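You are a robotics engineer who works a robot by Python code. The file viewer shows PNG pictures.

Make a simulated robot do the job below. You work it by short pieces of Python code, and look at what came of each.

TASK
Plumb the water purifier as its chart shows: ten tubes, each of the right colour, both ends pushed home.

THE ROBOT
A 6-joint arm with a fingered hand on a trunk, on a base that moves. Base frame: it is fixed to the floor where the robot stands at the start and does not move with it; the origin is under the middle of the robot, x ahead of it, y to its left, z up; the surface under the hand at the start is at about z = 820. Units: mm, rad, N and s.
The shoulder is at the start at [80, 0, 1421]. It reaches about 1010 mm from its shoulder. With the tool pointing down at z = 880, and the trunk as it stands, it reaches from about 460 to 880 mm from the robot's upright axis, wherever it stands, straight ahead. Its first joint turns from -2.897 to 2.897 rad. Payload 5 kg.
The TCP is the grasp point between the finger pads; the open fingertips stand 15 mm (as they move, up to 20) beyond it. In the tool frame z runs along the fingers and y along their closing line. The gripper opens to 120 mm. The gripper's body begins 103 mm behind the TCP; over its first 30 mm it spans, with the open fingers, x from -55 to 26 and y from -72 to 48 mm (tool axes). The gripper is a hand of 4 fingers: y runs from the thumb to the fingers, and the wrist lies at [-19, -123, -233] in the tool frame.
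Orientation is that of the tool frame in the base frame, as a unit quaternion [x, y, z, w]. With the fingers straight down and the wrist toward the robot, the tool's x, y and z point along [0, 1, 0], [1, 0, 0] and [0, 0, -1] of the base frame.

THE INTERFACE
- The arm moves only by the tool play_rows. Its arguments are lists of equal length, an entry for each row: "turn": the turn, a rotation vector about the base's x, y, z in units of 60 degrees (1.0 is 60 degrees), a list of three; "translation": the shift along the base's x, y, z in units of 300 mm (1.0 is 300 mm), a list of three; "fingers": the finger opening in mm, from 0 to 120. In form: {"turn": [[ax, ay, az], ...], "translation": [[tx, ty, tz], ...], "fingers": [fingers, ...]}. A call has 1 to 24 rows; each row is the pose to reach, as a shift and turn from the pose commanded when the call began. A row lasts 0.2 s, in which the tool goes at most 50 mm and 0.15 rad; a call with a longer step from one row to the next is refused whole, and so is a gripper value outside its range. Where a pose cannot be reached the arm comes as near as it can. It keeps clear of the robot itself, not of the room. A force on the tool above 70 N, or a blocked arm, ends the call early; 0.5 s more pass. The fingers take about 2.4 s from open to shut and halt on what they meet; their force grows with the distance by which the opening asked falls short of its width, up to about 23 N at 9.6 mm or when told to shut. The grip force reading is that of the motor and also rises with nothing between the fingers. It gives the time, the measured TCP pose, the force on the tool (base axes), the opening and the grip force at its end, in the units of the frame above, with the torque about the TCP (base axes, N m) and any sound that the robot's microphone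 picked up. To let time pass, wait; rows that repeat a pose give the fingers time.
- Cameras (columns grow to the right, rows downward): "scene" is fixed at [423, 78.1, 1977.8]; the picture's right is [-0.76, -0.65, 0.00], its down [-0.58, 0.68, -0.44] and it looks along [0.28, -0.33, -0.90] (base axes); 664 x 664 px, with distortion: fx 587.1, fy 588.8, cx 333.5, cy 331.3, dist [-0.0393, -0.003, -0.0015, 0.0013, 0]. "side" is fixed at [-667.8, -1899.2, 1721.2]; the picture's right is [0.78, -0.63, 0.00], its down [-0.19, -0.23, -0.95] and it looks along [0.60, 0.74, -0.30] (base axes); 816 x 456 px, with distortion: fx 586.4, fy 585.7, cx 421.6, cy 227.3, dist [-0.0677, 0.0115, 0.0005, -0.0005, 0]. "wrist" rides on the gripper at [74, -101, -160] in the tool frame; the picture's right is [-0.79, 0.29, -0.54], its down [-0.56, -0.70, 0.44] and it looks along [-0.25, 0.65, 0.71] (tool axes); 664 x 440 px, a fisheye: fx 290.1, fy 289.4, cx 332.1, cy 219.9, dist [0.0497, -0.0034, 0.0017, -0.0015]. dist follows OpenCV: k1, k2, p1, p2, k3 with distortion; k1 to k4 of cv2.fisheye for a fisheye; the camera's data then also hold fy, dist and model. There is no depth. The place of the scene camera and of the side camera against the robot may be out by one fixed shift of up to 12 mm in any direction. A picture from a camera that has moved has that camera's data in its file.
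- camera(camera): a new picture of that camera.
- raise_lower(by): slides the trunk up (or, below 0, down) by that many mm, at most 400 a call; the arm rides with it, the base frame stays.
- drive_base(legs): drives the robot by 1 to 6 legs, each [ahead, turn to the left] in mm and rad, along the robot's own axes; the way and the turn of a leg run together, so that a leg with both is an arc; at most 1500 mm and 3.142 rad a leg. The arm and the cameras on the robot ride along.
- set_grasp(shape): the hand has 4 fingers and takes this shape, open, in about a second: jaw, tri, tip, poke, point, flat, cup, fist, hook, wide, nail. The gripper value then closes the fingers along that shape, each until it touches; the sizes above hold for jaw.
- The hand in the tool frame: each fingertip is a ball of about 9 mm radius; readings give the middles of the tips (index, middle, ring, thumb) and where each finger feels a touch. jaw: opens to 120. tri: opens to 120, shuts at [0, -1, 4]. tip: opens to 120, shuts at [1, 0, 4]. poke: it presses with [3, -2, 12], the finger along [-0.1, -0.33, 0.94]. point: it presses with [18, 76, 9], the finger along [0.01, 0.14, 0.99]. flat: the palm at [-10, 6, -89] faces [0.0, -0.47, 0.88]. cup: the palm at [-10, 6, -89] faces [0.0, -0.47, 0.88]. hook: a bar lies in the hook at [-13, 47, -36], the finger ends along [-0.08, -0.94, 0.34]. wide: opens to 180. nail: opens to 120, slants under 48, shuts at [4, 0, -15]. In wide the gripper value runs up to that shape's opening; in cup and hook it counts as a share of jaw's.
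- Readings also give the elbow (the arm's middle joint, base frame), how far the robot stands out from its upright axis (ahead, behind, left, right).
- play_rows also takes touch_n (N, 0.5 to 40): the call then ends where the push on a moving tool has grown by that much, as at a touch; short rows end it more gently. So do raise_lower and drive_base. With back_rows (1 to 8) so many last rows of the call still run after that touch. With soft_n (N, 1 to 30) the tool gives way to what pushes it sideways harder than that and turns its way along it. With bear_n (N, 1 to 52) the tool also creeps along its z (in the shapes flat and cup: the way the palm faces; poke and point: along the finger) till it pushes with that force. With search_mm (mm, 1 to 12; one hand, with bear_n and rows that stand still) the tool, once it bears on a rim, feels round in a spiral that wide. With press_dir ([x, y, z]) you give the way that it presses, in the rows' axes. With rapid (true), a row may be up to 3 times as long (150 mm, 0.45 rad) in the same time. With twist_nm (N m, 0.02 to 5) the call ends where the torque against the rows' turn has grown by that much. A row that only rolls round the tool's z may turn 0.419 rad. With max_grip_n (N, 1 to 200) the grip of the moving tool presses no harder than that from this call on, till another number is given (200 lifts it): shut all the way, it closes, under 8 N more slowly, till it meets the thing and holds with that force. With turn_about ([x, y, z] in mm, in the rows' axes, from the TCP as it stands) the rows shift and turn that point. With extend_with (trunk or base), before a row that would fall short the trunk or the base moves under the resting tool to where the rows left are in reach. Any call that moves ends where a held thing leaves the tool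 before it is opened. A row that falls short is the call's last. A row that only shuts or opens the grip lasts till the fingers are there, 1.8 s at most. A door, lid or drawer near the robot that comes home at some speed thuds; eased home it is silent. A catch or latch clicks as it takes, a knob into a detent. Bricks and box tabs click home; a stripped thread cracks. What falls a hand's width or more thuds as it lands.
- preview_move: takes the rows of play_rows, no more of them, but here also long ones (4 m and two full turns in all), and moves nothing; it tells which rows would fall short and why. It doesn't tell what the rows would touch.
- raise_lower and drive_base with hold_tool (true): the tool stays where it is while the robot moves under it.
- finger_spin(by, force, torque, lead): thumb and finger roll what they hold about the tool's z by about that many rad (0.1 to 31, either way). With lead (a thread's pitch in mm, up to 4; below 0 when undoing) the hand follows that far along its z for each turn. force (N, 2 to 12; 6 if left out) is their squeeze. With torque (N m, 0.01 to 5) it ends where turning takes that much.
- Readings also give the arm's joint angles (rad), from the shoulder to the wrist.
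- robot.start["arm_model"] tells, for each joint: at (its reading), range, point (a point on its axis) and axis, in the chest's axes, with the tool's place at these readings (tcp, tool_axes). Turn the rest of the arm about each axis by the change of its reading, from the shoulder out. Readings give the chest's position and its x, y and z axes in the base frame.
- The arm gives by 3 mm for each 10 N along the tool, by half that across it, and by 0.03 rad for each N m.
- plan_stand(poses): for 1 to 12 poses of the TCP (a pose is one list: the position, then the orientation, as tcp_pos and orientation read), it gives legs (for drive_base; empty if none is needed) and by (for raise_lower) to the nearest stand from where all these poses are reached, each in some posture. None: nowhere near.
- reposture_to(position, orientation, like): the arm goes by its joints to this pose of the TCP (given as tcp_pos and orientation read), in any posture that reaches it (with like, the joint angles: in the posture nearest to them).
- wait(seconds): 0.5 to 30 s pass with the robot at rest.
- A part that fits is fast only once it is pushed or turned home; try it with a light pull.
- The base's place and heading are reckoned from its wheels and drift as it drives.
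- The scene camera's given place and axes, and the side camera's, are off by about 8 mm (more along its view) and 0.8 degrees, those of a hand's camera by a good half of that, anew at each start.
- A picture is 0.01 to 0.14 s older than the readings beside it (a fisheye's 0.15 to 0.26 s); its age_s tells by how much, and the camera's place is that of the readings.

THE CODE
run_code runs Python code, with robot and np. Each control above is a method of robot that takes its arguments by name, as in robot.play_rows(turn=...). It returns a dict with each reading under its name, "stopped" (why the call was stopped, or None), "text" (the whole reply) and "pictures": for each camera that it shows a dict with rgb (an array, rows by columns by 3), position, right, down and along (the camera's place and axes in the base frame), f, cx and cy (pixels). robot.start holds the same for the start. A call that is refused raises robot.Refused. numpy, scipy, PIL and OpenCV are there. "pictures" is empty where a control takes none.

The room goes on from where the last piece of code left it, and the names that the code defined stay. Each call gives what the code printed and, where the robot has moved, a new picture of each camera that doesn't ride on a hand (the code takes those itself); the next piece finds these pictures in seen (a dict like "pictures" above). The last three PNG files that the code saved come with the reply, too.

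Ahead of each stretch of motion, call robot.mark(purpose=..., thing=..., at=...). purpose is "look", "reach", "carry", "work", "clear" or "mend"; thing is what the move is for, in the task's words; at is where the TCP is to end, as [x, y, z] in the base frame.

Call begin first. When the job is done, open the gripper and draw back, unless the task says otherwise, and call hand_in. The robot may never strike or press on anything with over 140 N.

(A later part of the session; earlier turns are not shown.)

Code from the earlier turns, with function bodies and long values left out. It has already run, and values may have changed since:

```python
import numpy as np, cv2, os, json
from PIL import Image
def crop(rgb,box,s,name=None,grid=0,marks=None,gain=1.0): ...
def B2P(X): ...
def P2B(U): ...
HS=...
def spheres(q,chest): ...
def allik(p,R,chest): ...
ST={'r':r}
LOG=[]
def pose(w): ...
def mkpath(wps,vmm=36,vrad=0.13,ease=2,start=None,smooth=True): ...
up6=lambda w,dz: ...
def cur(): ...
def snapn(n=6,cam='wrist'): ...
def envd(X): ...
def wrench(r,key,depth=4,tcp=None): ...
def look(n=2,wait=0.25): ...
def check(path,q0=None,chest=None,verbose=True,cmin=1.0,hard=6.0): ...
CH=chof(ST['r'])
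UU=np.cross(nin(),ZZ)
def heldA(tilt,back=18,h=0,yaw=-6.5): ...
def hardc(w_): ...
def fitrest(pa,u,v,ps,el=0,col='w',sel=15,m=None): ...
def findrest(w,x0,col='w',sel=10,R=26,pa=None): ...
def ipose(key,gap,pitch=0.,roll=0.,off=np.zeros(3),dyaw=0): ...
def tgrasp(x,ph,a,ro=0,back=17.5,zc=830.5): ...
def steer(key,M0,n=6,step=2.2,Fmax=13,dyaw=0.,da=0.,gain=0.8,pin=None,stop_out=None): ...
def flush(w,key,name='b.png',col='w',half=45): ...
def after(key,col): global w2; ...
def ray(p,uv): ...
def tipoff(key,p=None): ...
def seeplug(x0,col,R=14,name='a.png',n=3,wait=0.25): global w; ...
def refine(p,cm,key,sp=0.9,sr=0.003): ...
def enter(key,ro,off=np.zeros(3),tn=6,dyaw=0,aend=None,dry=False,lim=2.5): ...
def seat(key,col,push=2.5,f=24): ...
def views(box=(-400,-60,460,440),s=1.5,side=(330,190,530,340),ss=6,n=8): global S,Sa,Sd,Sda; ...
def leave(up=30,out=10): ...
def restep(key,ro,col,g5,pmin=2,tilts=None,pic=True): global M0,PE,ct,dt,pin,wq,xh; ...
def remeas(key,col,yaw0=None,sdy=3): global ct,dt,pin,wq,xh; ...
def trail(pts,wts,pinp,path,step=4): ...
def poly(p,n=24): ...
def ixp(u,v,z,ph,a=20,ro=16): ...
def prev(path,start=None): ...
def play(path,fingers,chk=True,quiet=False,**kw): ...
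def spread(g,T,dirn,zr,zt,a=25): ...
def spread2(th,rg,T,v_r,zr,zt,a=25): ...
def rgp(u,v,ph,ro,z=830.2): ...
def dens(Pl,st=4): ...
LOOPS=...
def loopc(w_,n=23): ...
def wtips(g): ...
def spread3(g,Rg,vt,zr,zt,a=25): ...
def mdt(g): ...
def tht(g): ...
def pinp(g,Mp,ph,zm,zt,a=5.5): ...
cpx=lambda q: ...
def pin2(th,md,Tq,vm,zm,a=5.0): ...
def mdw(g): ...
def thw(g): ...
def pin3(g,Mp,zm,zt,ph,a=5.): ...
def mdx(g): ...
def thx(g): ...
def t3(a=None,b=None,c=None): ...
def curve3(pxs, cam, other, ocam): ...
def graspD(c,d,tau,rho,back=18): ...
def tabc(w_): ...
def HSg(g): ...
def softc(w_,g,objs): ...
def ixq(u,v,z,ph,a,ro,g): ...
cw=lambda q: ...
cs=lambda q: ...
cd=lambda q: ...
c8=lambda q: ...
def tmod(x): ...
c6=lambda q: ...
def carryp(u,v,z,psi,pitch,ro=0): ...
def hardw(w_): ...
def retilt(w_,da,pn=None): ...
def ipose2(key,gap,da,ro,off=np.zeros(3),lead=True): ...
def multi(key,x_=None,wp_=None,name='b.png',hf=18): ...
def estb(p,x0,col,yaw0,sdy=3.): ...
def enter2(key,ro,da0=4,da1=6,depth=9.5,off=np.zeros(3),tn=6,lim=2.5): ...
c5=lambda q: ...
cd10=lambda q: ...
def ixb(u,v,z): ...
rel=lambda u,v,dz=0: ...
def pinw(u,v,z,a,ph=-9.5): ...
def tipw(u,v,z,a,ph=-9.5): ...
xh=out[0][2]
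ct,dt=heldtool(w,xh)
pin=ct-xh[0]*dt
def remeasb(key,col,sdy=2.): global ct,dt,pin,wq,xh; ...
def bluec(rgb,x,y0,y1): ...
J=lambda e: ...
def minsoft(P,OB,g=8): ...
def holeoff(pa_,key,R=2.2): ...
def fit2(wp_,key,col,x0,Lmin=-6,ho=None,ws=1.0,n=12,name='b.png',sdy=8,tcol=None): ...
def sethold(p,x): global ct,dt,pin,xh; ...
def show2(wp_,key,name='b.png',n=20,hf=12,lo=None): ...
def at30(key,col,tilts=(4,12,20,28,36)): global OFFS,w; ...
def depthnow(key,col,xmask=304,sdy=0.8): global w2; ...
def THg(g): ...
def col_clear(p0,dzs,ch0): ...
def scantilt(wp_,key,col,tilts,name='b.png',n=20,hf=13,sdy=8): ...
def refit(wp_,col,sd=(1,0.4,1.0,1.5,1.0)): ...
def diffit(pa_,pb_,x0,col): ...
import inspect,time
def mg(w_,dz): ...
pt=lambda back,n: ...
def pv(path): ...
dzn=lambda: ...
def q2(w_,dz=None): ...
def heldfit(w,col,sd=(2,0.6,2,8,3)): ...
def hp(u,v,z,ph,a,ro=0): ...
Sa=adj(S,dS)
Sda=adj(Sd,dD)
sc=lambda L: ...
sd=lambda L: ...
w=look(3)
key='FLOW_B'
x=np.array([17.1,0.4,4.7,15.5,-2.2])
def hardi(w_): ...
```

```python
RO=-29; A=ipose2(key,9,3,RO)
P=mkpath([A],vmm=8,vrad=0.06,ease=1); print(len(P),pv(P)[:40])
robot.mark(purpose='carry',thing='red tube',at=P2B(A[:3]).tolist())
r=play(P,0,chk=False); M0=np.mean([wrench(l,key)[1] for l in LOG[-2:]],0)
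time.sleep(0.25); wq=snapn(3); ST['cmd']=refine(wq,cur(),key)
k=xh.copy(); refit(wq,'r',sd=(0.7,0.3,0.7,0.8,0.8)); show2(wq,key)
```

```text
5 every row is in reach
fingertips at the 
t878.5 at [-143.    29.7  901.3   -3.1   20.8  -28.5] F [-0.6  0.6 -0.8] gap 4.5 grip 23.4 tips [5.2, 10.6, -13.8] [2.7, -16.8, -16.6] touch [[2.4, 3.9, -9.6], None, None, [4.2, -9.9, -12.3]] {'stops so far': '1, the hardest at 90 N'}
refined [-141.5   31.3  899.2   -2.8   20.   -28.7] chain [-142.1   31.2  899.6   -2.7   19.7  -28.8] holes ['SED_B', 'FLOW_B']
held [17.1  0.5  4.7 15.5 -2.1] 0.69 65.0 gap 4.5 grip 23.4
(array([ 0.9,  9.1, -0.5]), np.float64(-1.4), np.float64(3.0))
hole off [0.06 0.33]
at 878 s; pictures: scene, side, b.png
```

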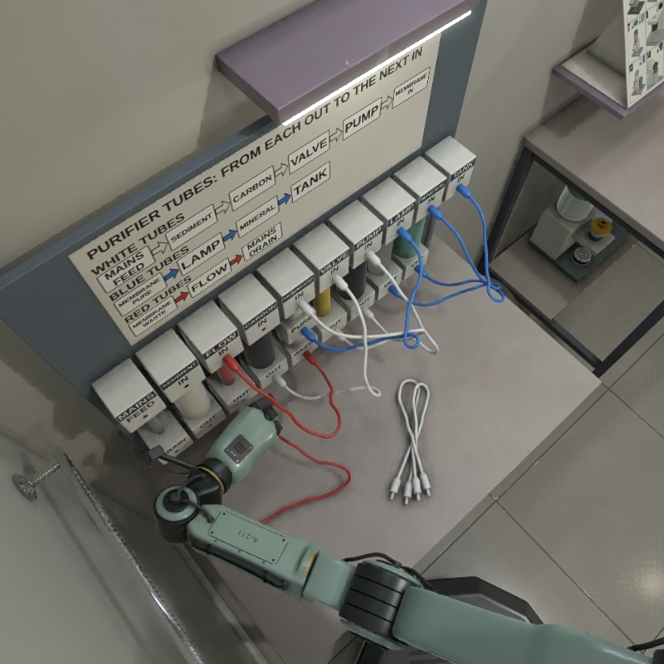

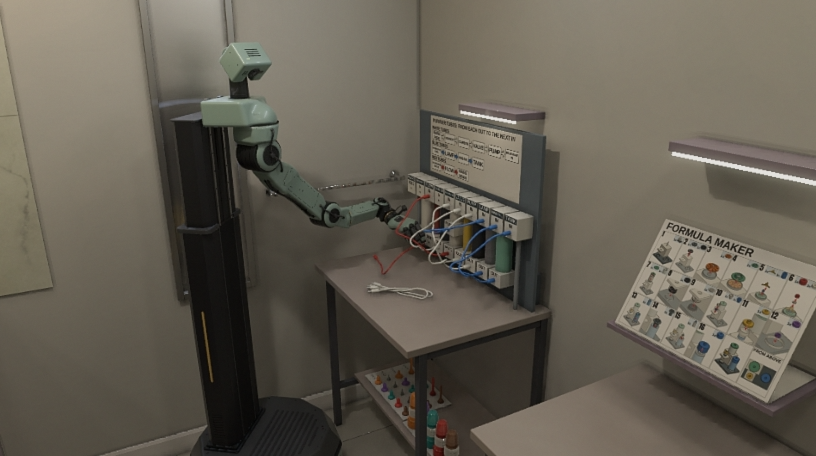

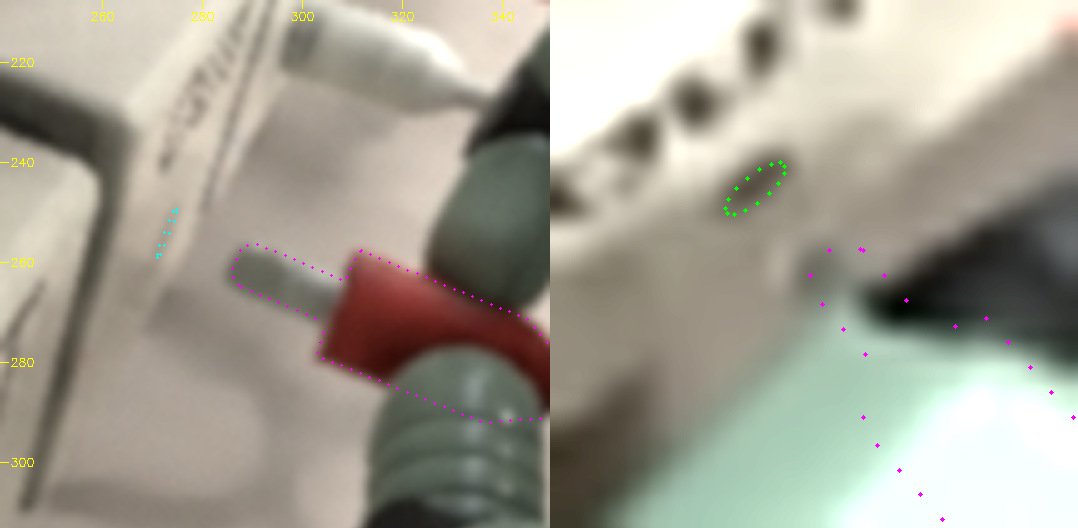

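```python
dep=enter2(key,RO,3,3.5,tn=4,off=-0.2*UU)
after(key,'r')
```

```text
t881.1 at [-142.2   16.8  901.5   -2.9   19.9  -28.7] F [ 1.5  0.3 -0.1] gap 4.3 grip 23.1 tips [6.0, 9.9, -13.5] [2.7, -16.8, -16.6] touch [[3.1, 3.1, -9.2], None, None, [2.7, -9.9, -13.1]] STOP stopped in row 11: the force on the tool changed by as much as was asked; the commanded pose now lies on the r {'stops so far': '1, the hardest at 90 N'}
F [-0.3 -1.5 -0.1] M [-12.5 -30.5 -12. ] out 25.2 depth 5.7 minclear 15.9
true [-143.4   18.1  900.2   -2.7   20.   -28.7] cmd [-142.2   16.8  901.5   -2.9   19.9  -28.7] holes 0
pinch-hole (right,out,up) [-3.2 26.6  2.5] tipline 7.0
at 881 s; pictures: scene, side, b.png
```

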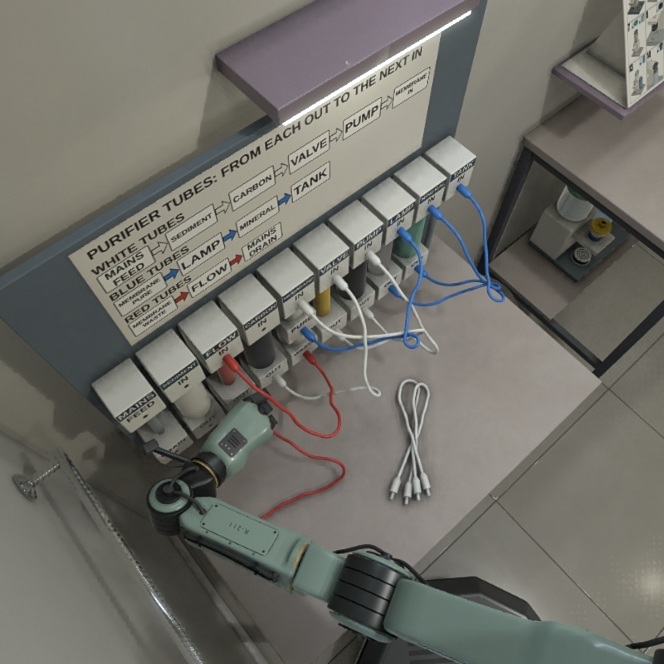

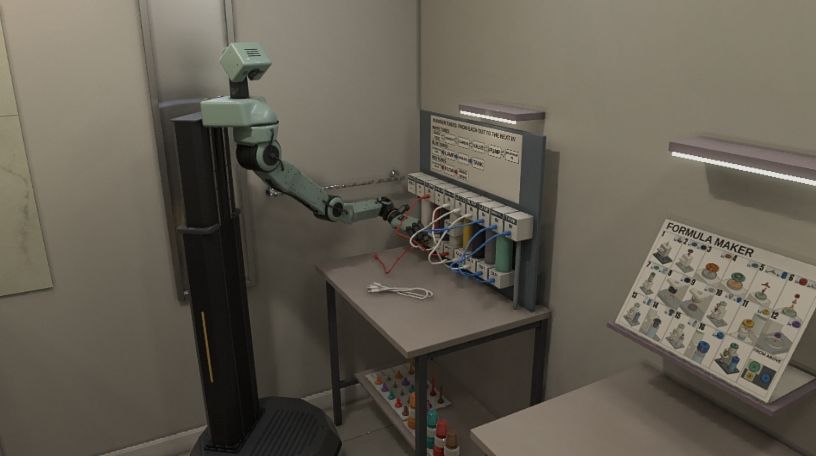

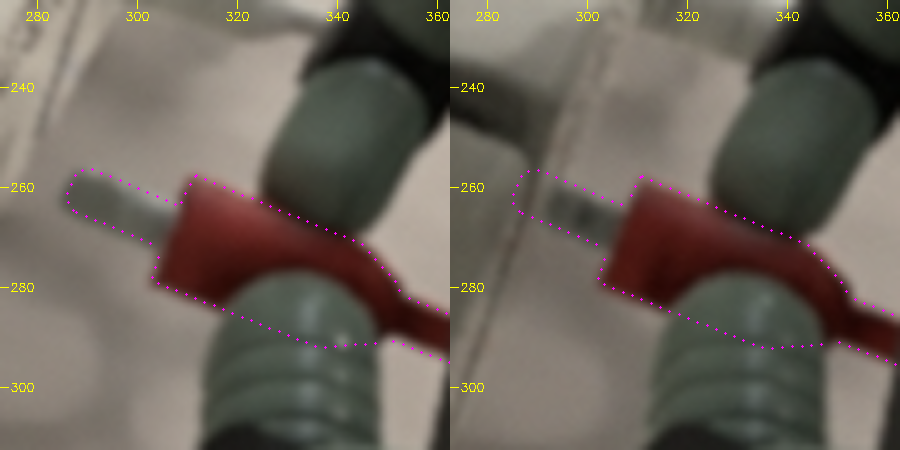

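```python
r=steer(key,M0,n=9,step=2.4,Fmax=17,pin=pin,stop_out=12)
```

```text
t881.5 du -0.1 dz -0.4 s 2.4 -> F [-3.  -3.5 -0.4] M [  5.5 -31.5  42. ] out 25.2 gap 4.3 grip 22.4 tl 7 
t881.9 du 0.5 dz -0.4 s 2.4 -> F [-3.6 -2.   1.2] M [ -5.5 -64.5 -50. ] out 22.6 gap 4.2 grip 23.3 tl 7 
t882.4 du -0.6 dz -0.9 s 2.4 -> F [-6.6 -3.2  2.7] M [ -1.5 -19.5  30. ] out 22.5 gap 4.3 grip 23.6 tl 5 
t882.8 du 0.4 dz -0.3 s 2.4 -> F [-11.9  -2.3   3.7] M [-14.5  52.5 -18. ] out 22.2 gap 4.9 grip 23.6 tl 7 
t883.6 du -0.2 dz 0.7 s 2.4 -> F [-12.6  -3.6   3.4] M [-36.5  58.5   5. ] out 19.5 gap 4.9 grip 22.5 tl 8 
t884.1 du 0.1 dz 0.8 s 2.2 -> F [-9.8 -2.   1.8] M [ -6.5 -27.5   3. ] out 16.3 gap 4.7 grip 23.3 tl 6 
t884.7 du 0.0 dz -0.4 s 2.4 -> F [-12.2  -3.9   2.7] M [ 22.5 -14.5  19. ] out 14.7 gap 4.8 grip 23.0 tl 7 snap
at 885 s; pictures: scene, side
```

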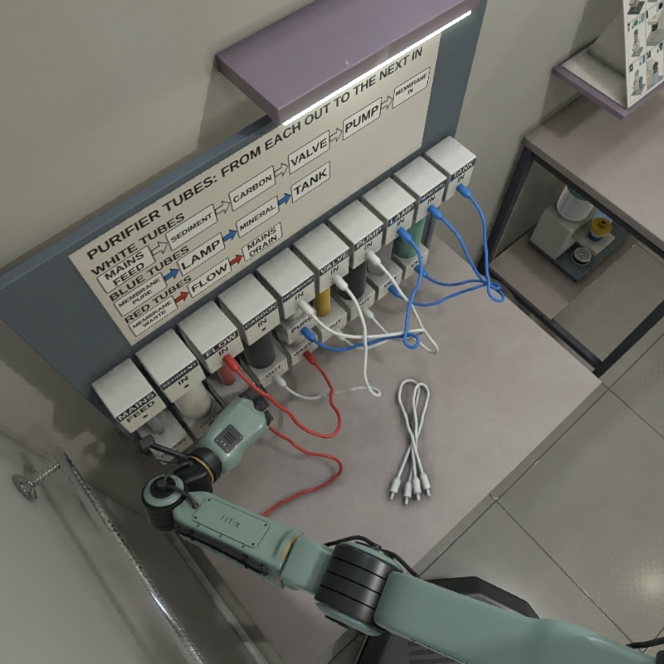

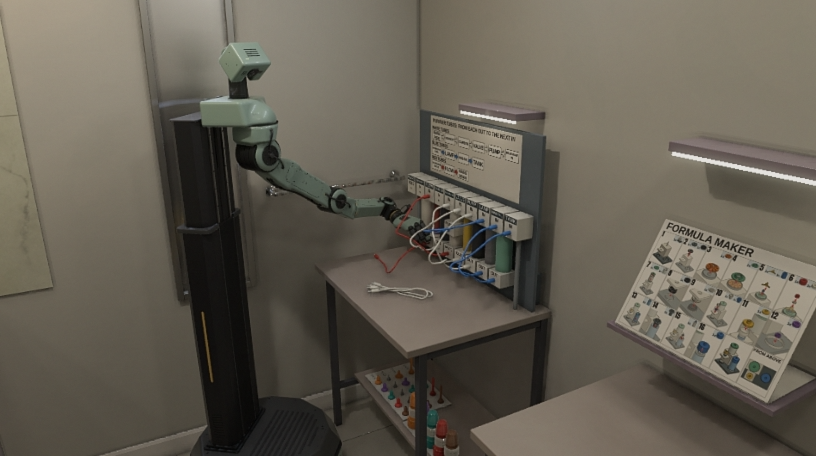

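```python
print(hardc(cur()))
r=seat(key,'r',push=2.0); w=look(); flush(w,key,'a.png',col='r')
views((-400,-60,460,440),s=1.5,side=(300,190,460,310),ss=7,n=8)
```

```text
3.4414765194631265
t885.3 at [-142.5    5.1  901.    -3.3   20.4  -29. ] F [ 3.3 17.7  2.5] gap 4.9 grip 22.7 tips [5.4, 10.4, -14.9] [2.0, -16.5, -15.8] touch [[4.6, 4.2, -10.6], None, None, [1.6, -10.0, -12.0]] {'stops so far': '1, the hardest at 90 N'}
t886.1 at [-142.    11.1  901.5   -3.1   20.4  -28.8] F [  1.4 -10.5   0.4] gap 4.5 grip 22.4 tips [6.4, 9.5, -14.8] [5.7, -16.8, -16.3] touch [[6.7, 2.7, -9.2], None, None, [7.1, -10.1, -10.7]] {'stops so far': '1, the hardest at 90 N'}
t886.7 at [-142.9    9.8  902.    -3.1   20.4  -28.9] F [-0.1 -0.3  0.9] gap 6.6 grip 0.1 tips [4.9, 11.2, -14.5] [6.3, -18.1, -15.9] touch [[5.3, 3.6, -12.3], None, None, [4.4, -9.6, -12.0]] {'stops so far': '1, the hardest at 90 N'}
t887.4 at [-142.2    9.2  901.1   -3.1   20.4  -28.9] F [ 0.2 -0.2  0.1] mean [-0.1  0.2 -0.2] gap 27.1 grip 0.1 tips [3.6, 21.4, -15.0] [4.1, -23.4, -16.4] {'stops so far': '1, the hardest at 90 N'}
FLOW_B pushed -17.7 pulled 10.5 out at pull 18.2
true [-143.7   10.8  899.3   -2.9   20.5  -28.9] cmd [-141.2    7.9  901.3   -2.9   19.9  -28.7] holes 0
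FLOW_B shoulder stands out by 0.7 [-0.3  0.7 -1.1 -0.8  1.9] 0.78 76.0
at 887 s; pictures: scene, side, a.png, b.png, c.png
```

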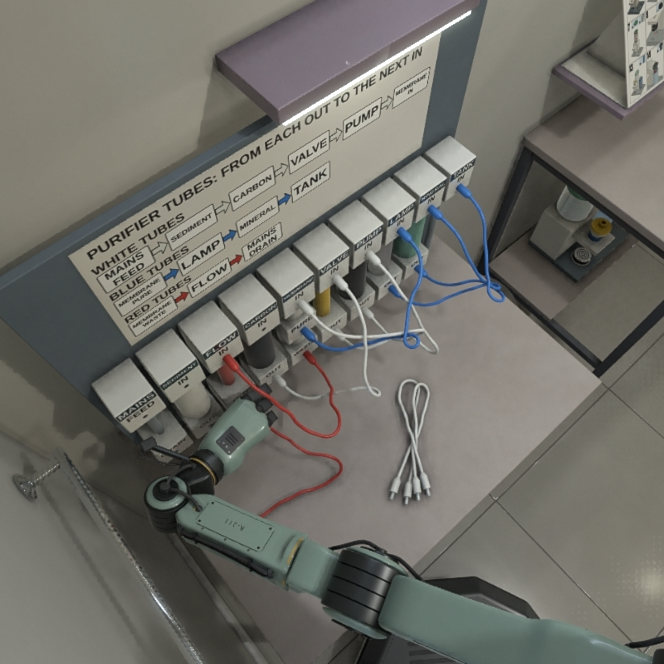

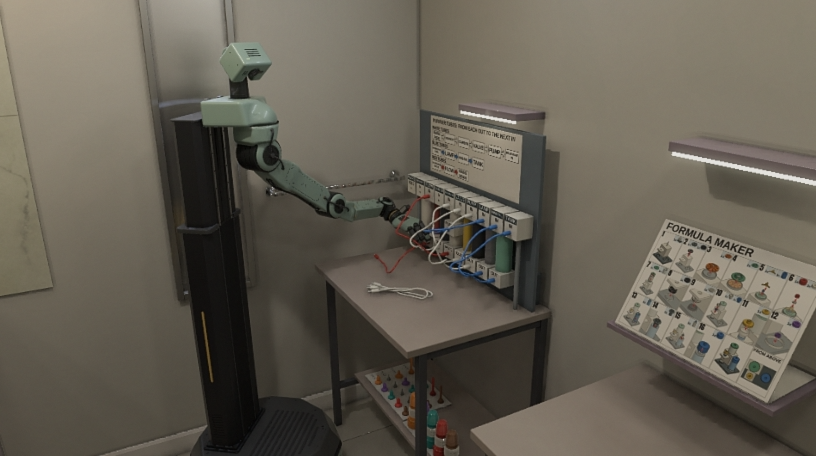

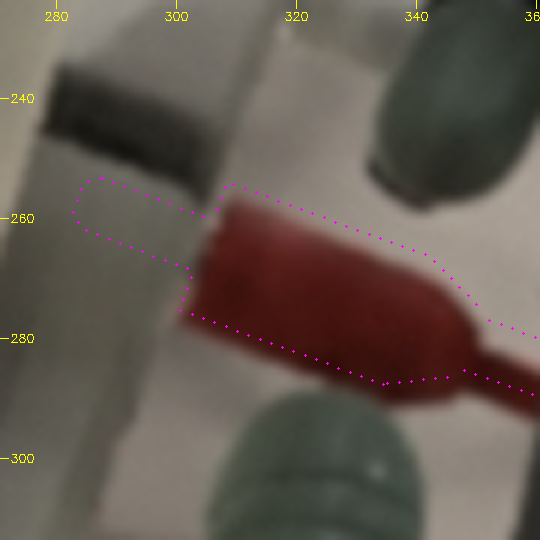

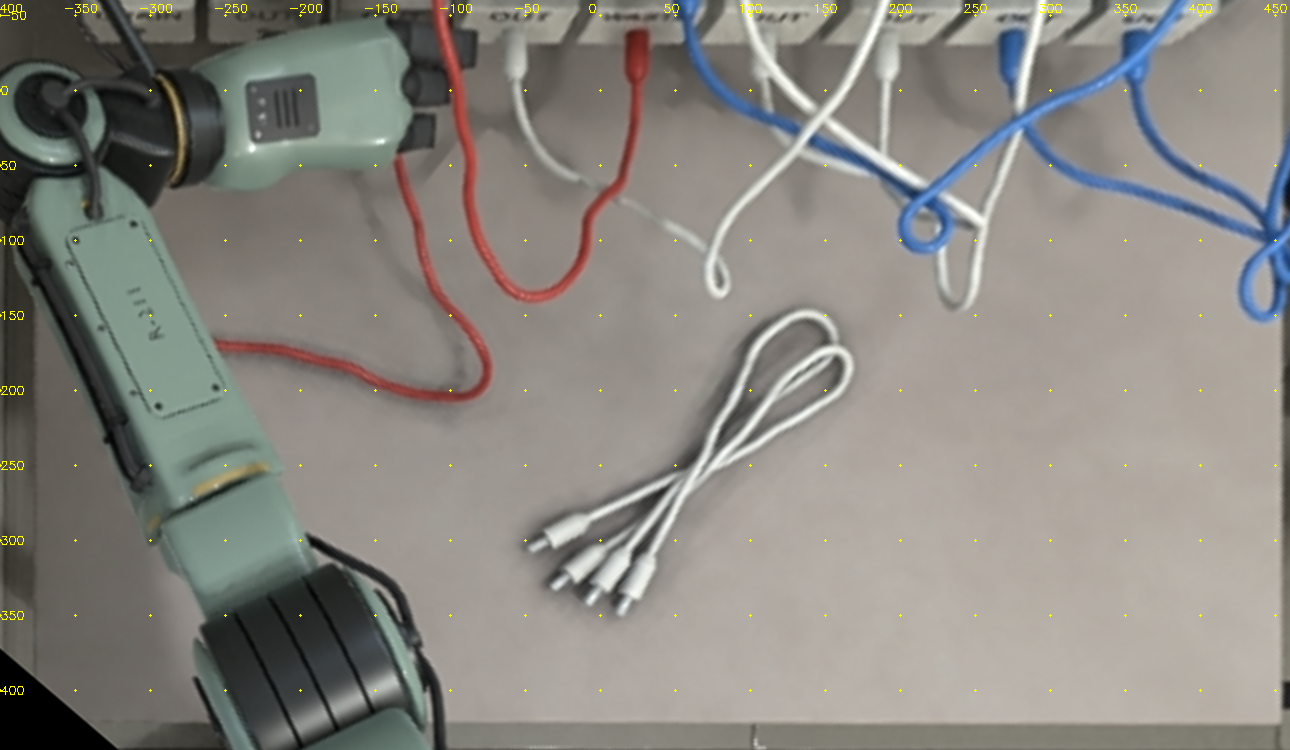

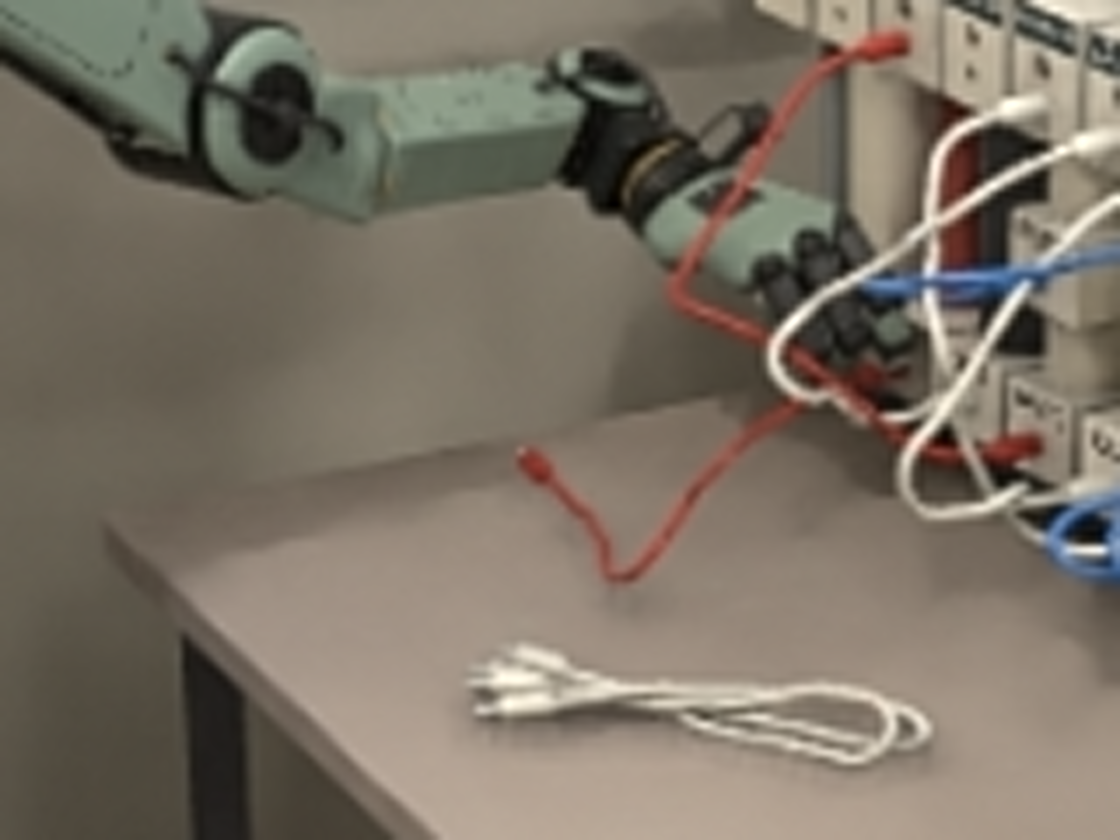

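```python
def onplane(cam,px,axis,val):
    d=ray(cam,np.array(px,float))[0]; o=B2P(cam['position']); e=B2P(cam['position']+d*1000)-o; t=(val-o[axis])/e[axis]; return o+t*e
for px in ([535,463],[590,520],[620,578]):
    q=np.array(px)/7+[300,190]-0.43; print(onplane(Sda,q,2,828).round(0),onplane(Sda,q,2,845).round(0),onplane(Sda,q,1,172).round(0))
Image.fromarray(crop(w['rgb'],(0,0,664,440),2,gain=1.3)).save('a.png')
R2a=dens(np.array([[-151,0,910],[-150,40,908],[-135,110,880],[-100,170,845],[-85,200,828],[-110,207,824],[-200,178,828],[-260,170,835],[-290,170,840.]]))
OB2={'R1':LOOPS['R1'],'R2':R2a}
l1=leave(20,10)+[0,0,0,0,3,0]
xP2=np.array([-295,170,827.3,85,0]); H=up6(tgrasp(xP2,77,31),62)
P=mkpath([l1,[-175,80,935,8,27,-16],[-235,175,925,48,30,-3],H],vmm=30,vrad=0.13); print(len(P),pv(P)[:100])
for w_ in P: print(w_.round(0),softc(w_,26,OB2),mg(w_,dzn()),round(q2(w_),2))
check(P)
```

```text
[-302.  165.  828.] [-262.  183.  845.] [-287.  172.  835.]
[-200.  177.  828.] [-162.  195.  845.] [-210.  172.  824.]
[-111.  201.  828.] [-74. 220. 845.] [-171.  172.  800.]
15 every row is in reach
fingertips at the last pose, as now bent (base frame): [[658.0, 49.0, 892.0], 
[-145.   15.  907.   -3.   21.  -28.] R1:48(11) R2:8(24) tab 70 hard 20  0.29j4 0.77
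[-152.   30.  917.   -1.   23.  -27.] R1:34(11) R2:18(24) tab 81 hard 42  0.28j4 0.66
[-163.   53.  927.    3.   25.  -22.] R1:20(11) R2:32(23) tab 94 hard 33  0.29j4 0.52
[-173.   74.  931.    8.   26.  -18.] R1:16(10) R2:42(23) tab 101 hard 37  0.32j4 0.42
[-184.   93.  932.   14.   27.  -15.] R1:17(10) R2:51(16) tab 104 hard 47  0.37j4 0.33
[-194.  110.  931.   21.   28.  -12.] R1:23(10) R2:56(16) tab 106 hard 62  0.42j4 0.25
[-204.  126.  930.   28.   28.  -10.] R1:29(10) R2:62(16) tab 106 hard 78  0.47j4 0.19
[-215.  141.  927.   34.   29.   -8.] R1:34(10) R2:67(16) tab 105 hard 95  0.53j4 0.13
[-225.  152.  923.   41.   29.   -6.] R1:40(10) R2:73(16) tab 102 hard 100  0.54j2 0.08
[-236.  160.  916.   48.   30.   -4.] R1:45(11) R2:79(20) tab 96 hard 106  0.51j2 0.05
[-248.  165.  908.   55.   30.   -3.] R1:50(11) R2:75(24) tab 89 hard 113  0.50j2 0.03
[-259.  169.  899.   63.   30.   -2.] R1:57(11) R2:66(24) tab 81 hard 118  0.52j2 0.02
[-270.  170.  888.   70.   31.   -1.] R1:66(11) R2:55(24) tab 71 hard 107  0.55j2 0.03
[-278.  170.  881.   75.   31.   -0.] R1:75(11) R2:47(24) tab 64 hard 99  0.59j2 0.04
[-282.  169.  877.   77.   31.    0.] R1:77(8) R2:43(24) tab 60 hard 95  0.61j2 0.04
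rows 15 ik True margin (0.28, 4, 1) hard (20.0, 0, 'front', 0) fingers (14.4, 14, 'front', 0) dq 0.30 q_end [-0.13  0.04  1.96  0.08 -1.19  0.68]
at 887 s; pictures: scene, side, a.png
```

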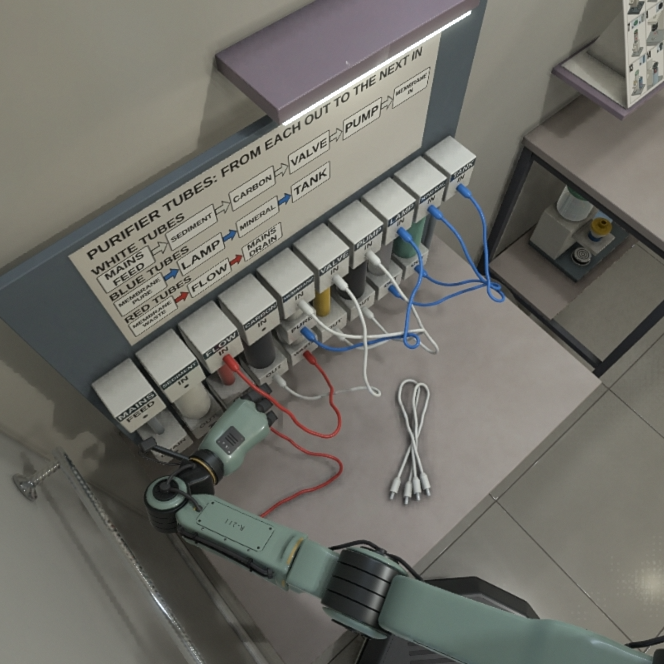

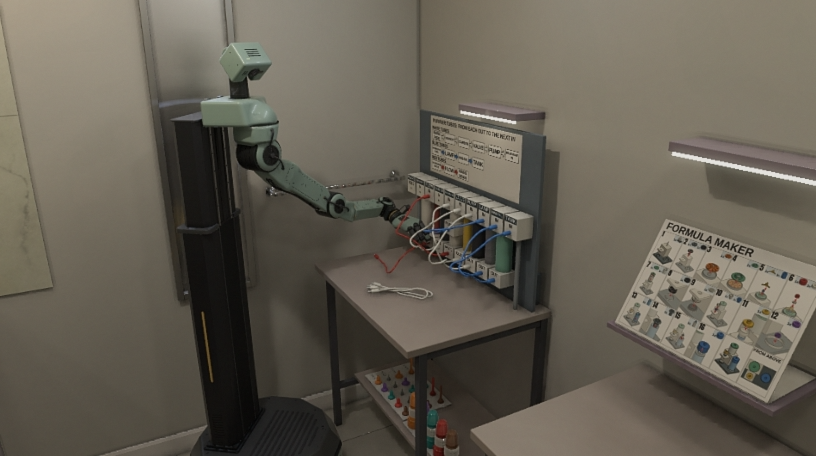

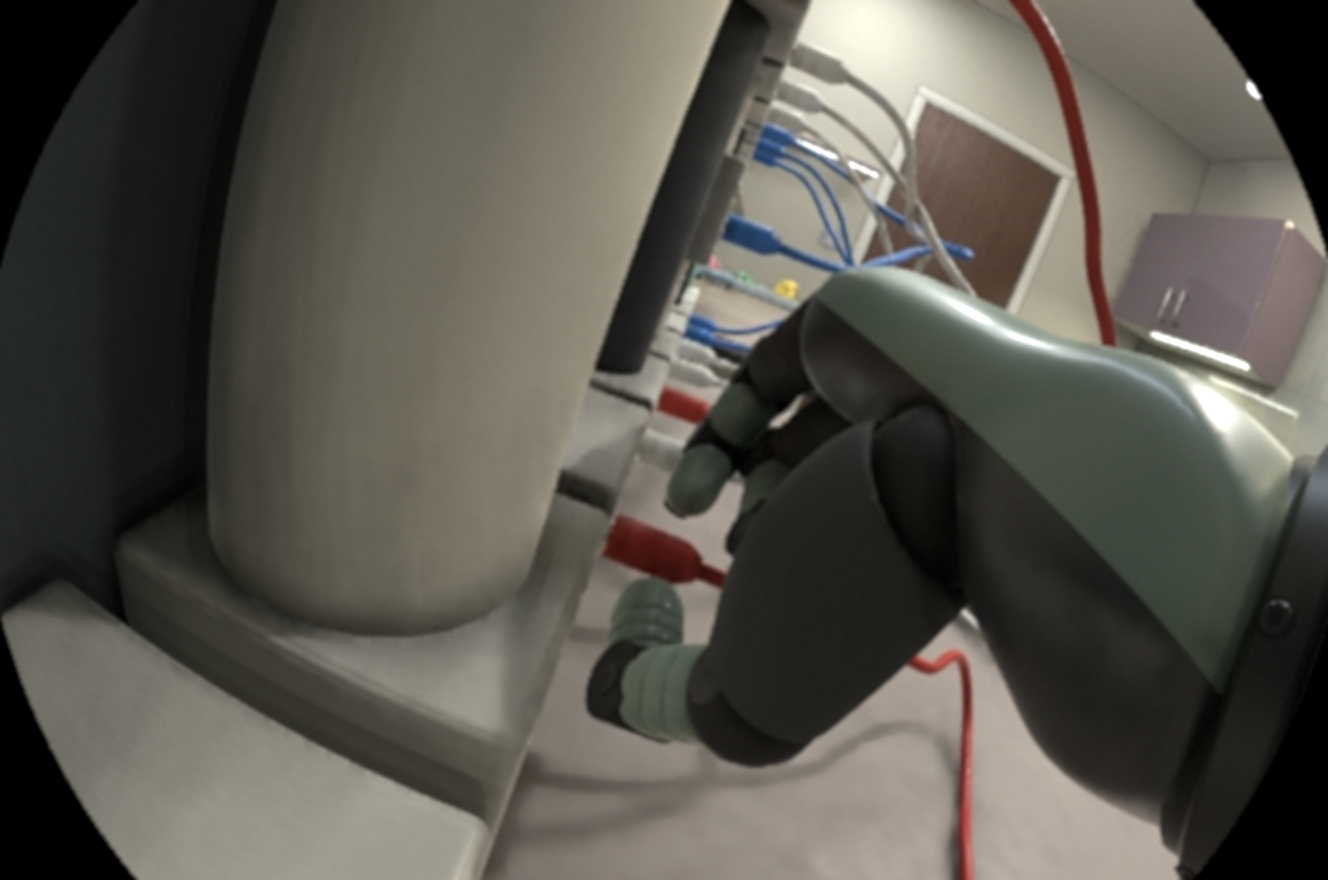

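```python
robot.mark(purpose='reach',thing='red tube, second plug',at=P2B(H[:3]).tolist())
r=play(P,26)
w=look(3); ST['cmd']=w['true'].copy()
views((-400,-60,460,440),s=1.5,side=(330,220,430,290),ss=11,n=8)
Image.fromarray(crop(w['rgb'],(200,180,440,420),4,gain=1.3)).save('a.png')
```

```text
rows 15 ik True margin (0.28, 4, 1) hard (20.0, 0, 'front', 0) fingers (14.4, 14, 'front', 0) dq 0.30 q_end [-0.13  0.04  1.96  0.08 -1.19  0.68]
t891.1 at [-283.1  169.9  876.6   76.7   31.    -0. ] F [0.9 0.3 0.1] gap 26.5 grip 0.1 tips [3.6, 21.4, -15.0] [2.9, -22.7, -16.1] {'stops so far': '1, the hardest at 90 N'}
true [-285.2  171.3  876.6   76.5   31.4    0. ] cmd [-282.   169.2  877.    77.    31.     0. ] holes 2
at 891 s; pictures: scene, side, b.png, c.png, a.png
```

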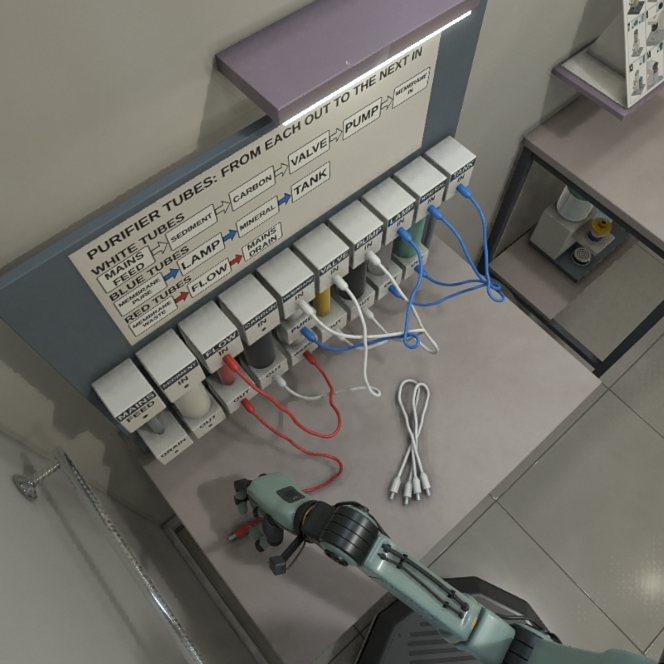

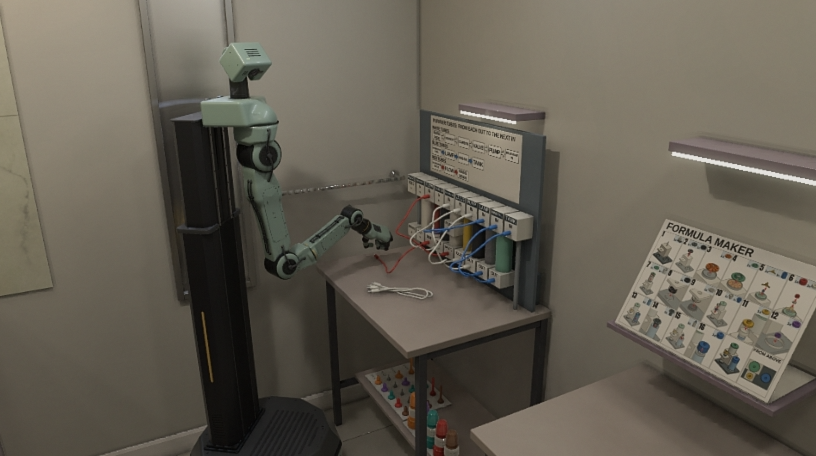

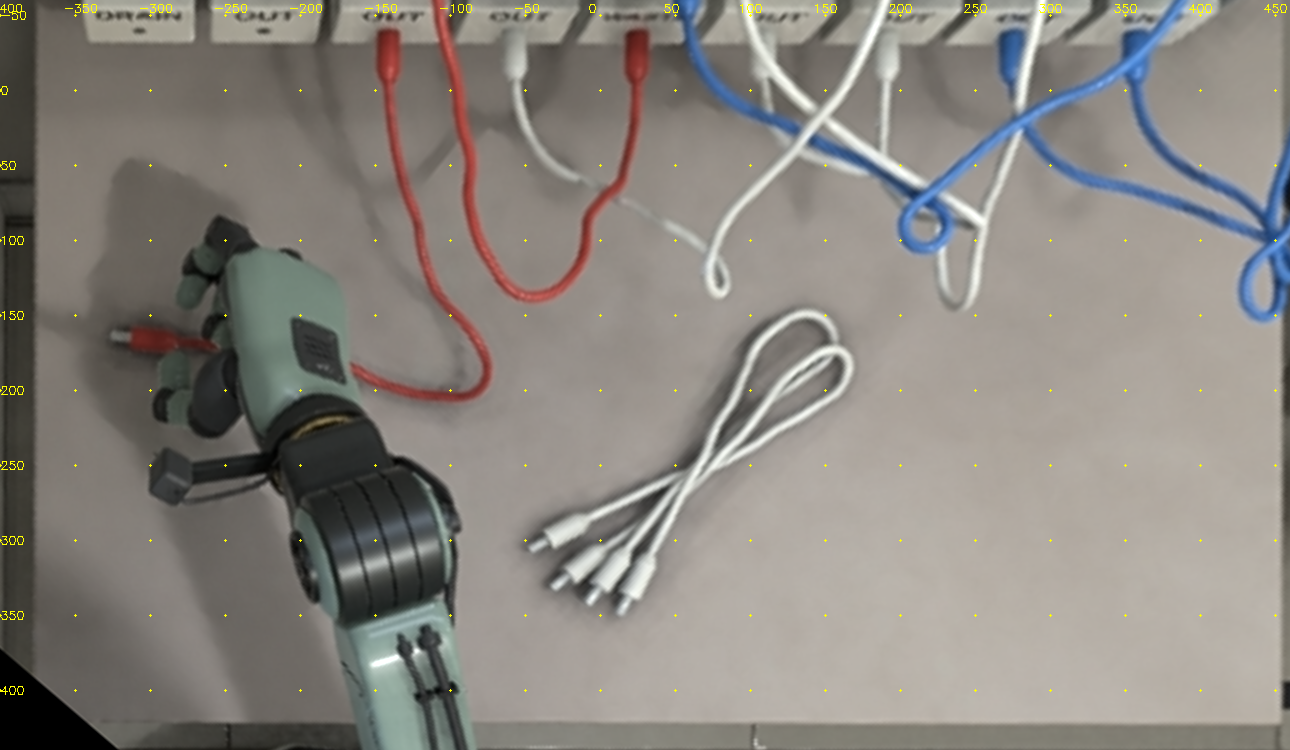

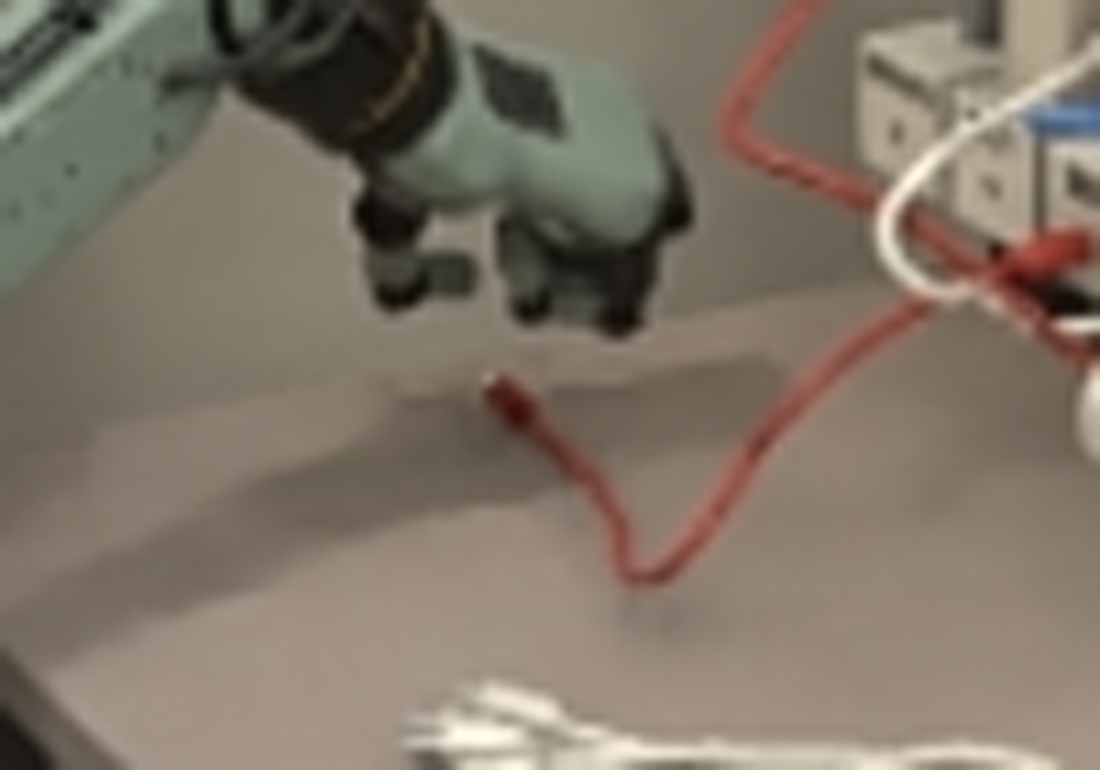

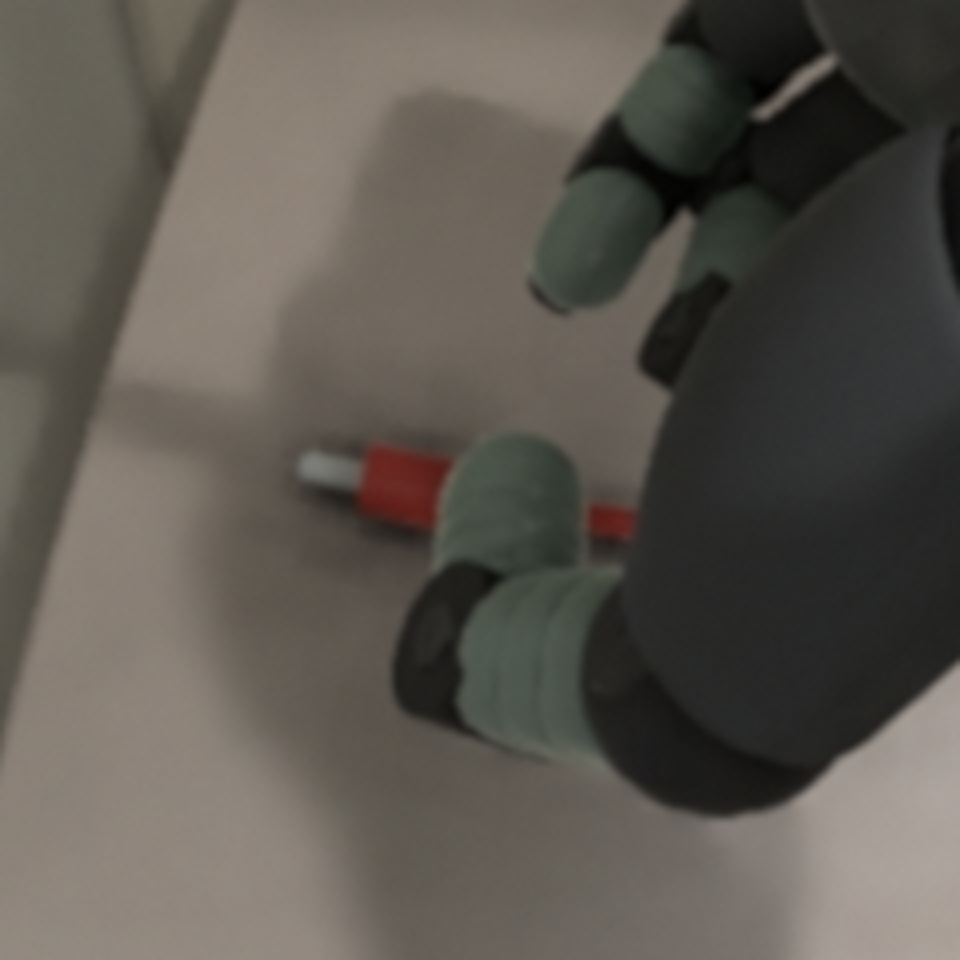

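```python
xs,inf=fitrest(Sa,-313,165,84,0,'r',sel=3); print('scene',xs.round(1),inf['rms'],inf['W'])
xw=findrest(w,xs,col='r',R=10,sel=3)
key='MAINS_B'
sv=(xh.copy(),ct.copy(),dt.copy(),pin.copy())
OB2={'R1':LOOPS['R1'],'R2':R2a[:60]}
for tl in (22,26,30,34):
    ct,dt=heldA(tl,17.5,0.5,-7)
    for RO in (20,26,32,38):
        w_=ipose(key,-13.8,0,RO); q=allik(*pose(w_),CH+[0,0,dzn()])
        if q is None: print(tl,RO,'no ik'); continue
        S_=spheres(q,CH+[0,0,dzn()]); D=envd(S_[:,:3])-S_[:,3:]; D[22:,0]=99
        print(tl,RO,w_.round(0),softc(w_,6,OB2),hardi(w_)[1],mg(w_,dzn()),'all',D.min().round(0),np.unravel_index(D.argmin(),D.shape),q.round(1))
xh,ct,dt,pin=sv
```

```text
scene [-312.4  164.9  827.3   84.4   -0. ] 0.3 36.0
plug [-314.5  163.3  827.6   83.     0.8] score 18.9 0.52 56.0
22 20 [-308.    7.  894.   -8.   19.   20.] R1:139(9) R2:76(15) tab 65 hard -10 (np.int64(0), np.int64(1))  0.30j4 all -10.0 (np.int64(10), np.int64(1)) [-0.3  0.8  1.  -0.4 -1.7  2.3]
22 26 [-309.    7.  895.   -8.   19.   26.] R1:134(4) R2:75(15) tab 61 hard -19 (np.int64(0), np.int64(1))  0.31j4 all -19.0 (np.int64(10), np.int64(1)) [-0.3  0.8  1.1 -0.3 -1.7  2.2]
22 32 [-311.    7.  895.   -8.   18.   32.] R1:119(4) R2:76(15) tab 57 hard -18 (np.int64(0), np.int64(1))  0.32j4 all -18.0 (np.int64(10), np.int64(1)) [-0.2  0.7  1.1 -0.2 -1.7  2.2]
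22 38 [-312.    7.  896.   -9.   17.   38.] R1:97(2) R2:77(9) tab 54 hard -18 (np.int64(0), np.int64(1))  0.33j4 all -18.0 (np.int64(10), np.int64(1)) [-0.2  0.7  1.2 -0.1 -1.7  2.2]
26 20 [-308.    6.  894.   -8.   23.   20.] R1:139(9) R2:76(15) tab 65 hard -11 (np.int64(2), np.int64(5))  0.33j4 all -11.0 (np.int64(12), np.int64(5)) [-0.3  0.8  1.  -0.5 -1.7  2.3]
26 26 [-309.    6.  895.   -8.   23.   26.] R1:138(7) R2:76(15) tab 61 hard -7 (np.int64(0), np.int64(1))  0.33j4 all -7.0 (np.int64(10), np.int64(1)) [-0.3  0.7  1.1 -0.4 -1.7  2.3]
26 32 [-311.    6.  895.   -8.   22.   32.] R1:125(4) R2:77(15) tab 57 hard -7 (np.int64(0), np.int64(1))  0.34j4 all -7.0 (np.int64(10), np.int64(1)) [-0.3  0.7  1.2 -0.3 -1.7  2.3]
26 38 [-312.    6.  896.   -9.   21.   38.] R1:106(2) R2:78(9) tab 54 hard -7 (np.int64(0), np.int64(1))  0.36j4 all -7.0 (np.int64(10), np.int64(1)) [-0.2  0.7  1.2 -0.2 -1.6  2.3]
30 20 [-307.    5.  895.   -8.   27.   20.] R1:140(9) R2:77(15) tab 65 hard -14 (np.int64(2), np.int64(5))  0.35j4 all -14.0 (np.int64(12), np.int64(5)) [-0.3  0.7  1.1 -0.5 -1.7  2.3]
30 26 [-309.    5.  895.   -8.   27.   26.] R1:139(9) R2:77(15) tab 61 hard 5 (np.int64(0), np.int64(1))  0.36j4 all 4.0 (np.int64(24), np.int64(1)) [-0.3  0.7  1.1 -0.4 -1.6  2.3]
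30 32 [-310.    5.  895.   -8.   26.   32.] R1:130(4) R2:78(15) tab 57 hard 5 (np.int64(0), np.int64(1))  0.37j4 all 4.0 (np.int64(24), np.int64(1)) [-0.3  0.7  1.2 -0.3 -1.6  2.3]
30 38 [-312.    5.  896.   -9.   25.   38.] R1:115(2) R2:80(9) tab 54 hard 5 (np.int64(0), np.int64(1))  0.39j4 all 4.0 (np.int64(24), np.int64(1)) [-0.2  0.6  1.3 -0.2 -1.6  2.3]
34 20 [-307.    4.  895.   -8.   31.   20.] R1:142(9) R2:77(15) tab 65 hard -16 (np.int64(2), np.int64(5))  0.39j4 all -16.0 (np.int64(12), np.int64(5)) [-0.4  0.7  1.1 -0.5 -1.6  2.4]
34 26 [-309.    4.  895.   -8.   31.   26.] R1:140(9) R2:77(15) tab 61 hard 3 (np.int64(2), np.int64(5))  0.39j4 all 3.0 (np.int64(12), np.int64(5)) [-0.3  0.7  1.2 -0.4 -1.6  2.4]
34 32 [-310.    4.  896.   -8.   30.   32.] R1:137(4) R2:78(15) tab 57 hard 16 (np.int64(0), np.int64(1))  0.41j4 all 4.0 (np.int64(24), np.int64(1)) [-0.3  0.6  1.2 -0.3 -1.6  2.4]
34 38 [-312.    4.  896.   -9.   29.   38.] R1:121(0) R2:81(15) tab 53 hard 16 (np.int64(0), np.int64(1))  0.43j4 all 4.0 (np.int64(24), np.int64(1)) [-0.3  0.6  1.3 -0.2 -1.6  2.4]
at 891 s; pictures: none, as the robot has not moved
```

```python
xg=(xs+xw)/2; xg[2]=827.3; xg[4]=0
g=tgrasp(xg,xg[3]-8,31.5); H=up6(g,20)
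r=play(mkpath([H],vmm=18,ease=1),25,chk=False)
x=seeplug(xg,'r',R=8)
```

```text
t892.2 at [-299.7  162.6  833.7   76.1   31.4   -0.1] F [-0.8 -0.1  0.5] gap 25.5 grip 0.1 tips [3.6, 21.4, -15.0] [2.9, -22.7, -16.1] {'stops so far': '1, the hardest at 90 N'}
true [-299.7  162.8  834.8   75.7   31.4   -0.2] cmd [-300.6  163.5  835.    75.7   31.5    0. ] holes 2
tips [array([-289.8,  143.3,  849.6]), array([-299.5,  186.3,  850. ])]
plug [-314.   162.8  827.6   84.1    0.6] score 20.5 0.71 75.0
in tool (back,y,h,tilt,yaw) [18.8  0.5 22.9 30.8 -8.4]
at 892 s; pictures: scene, side, a.png
```

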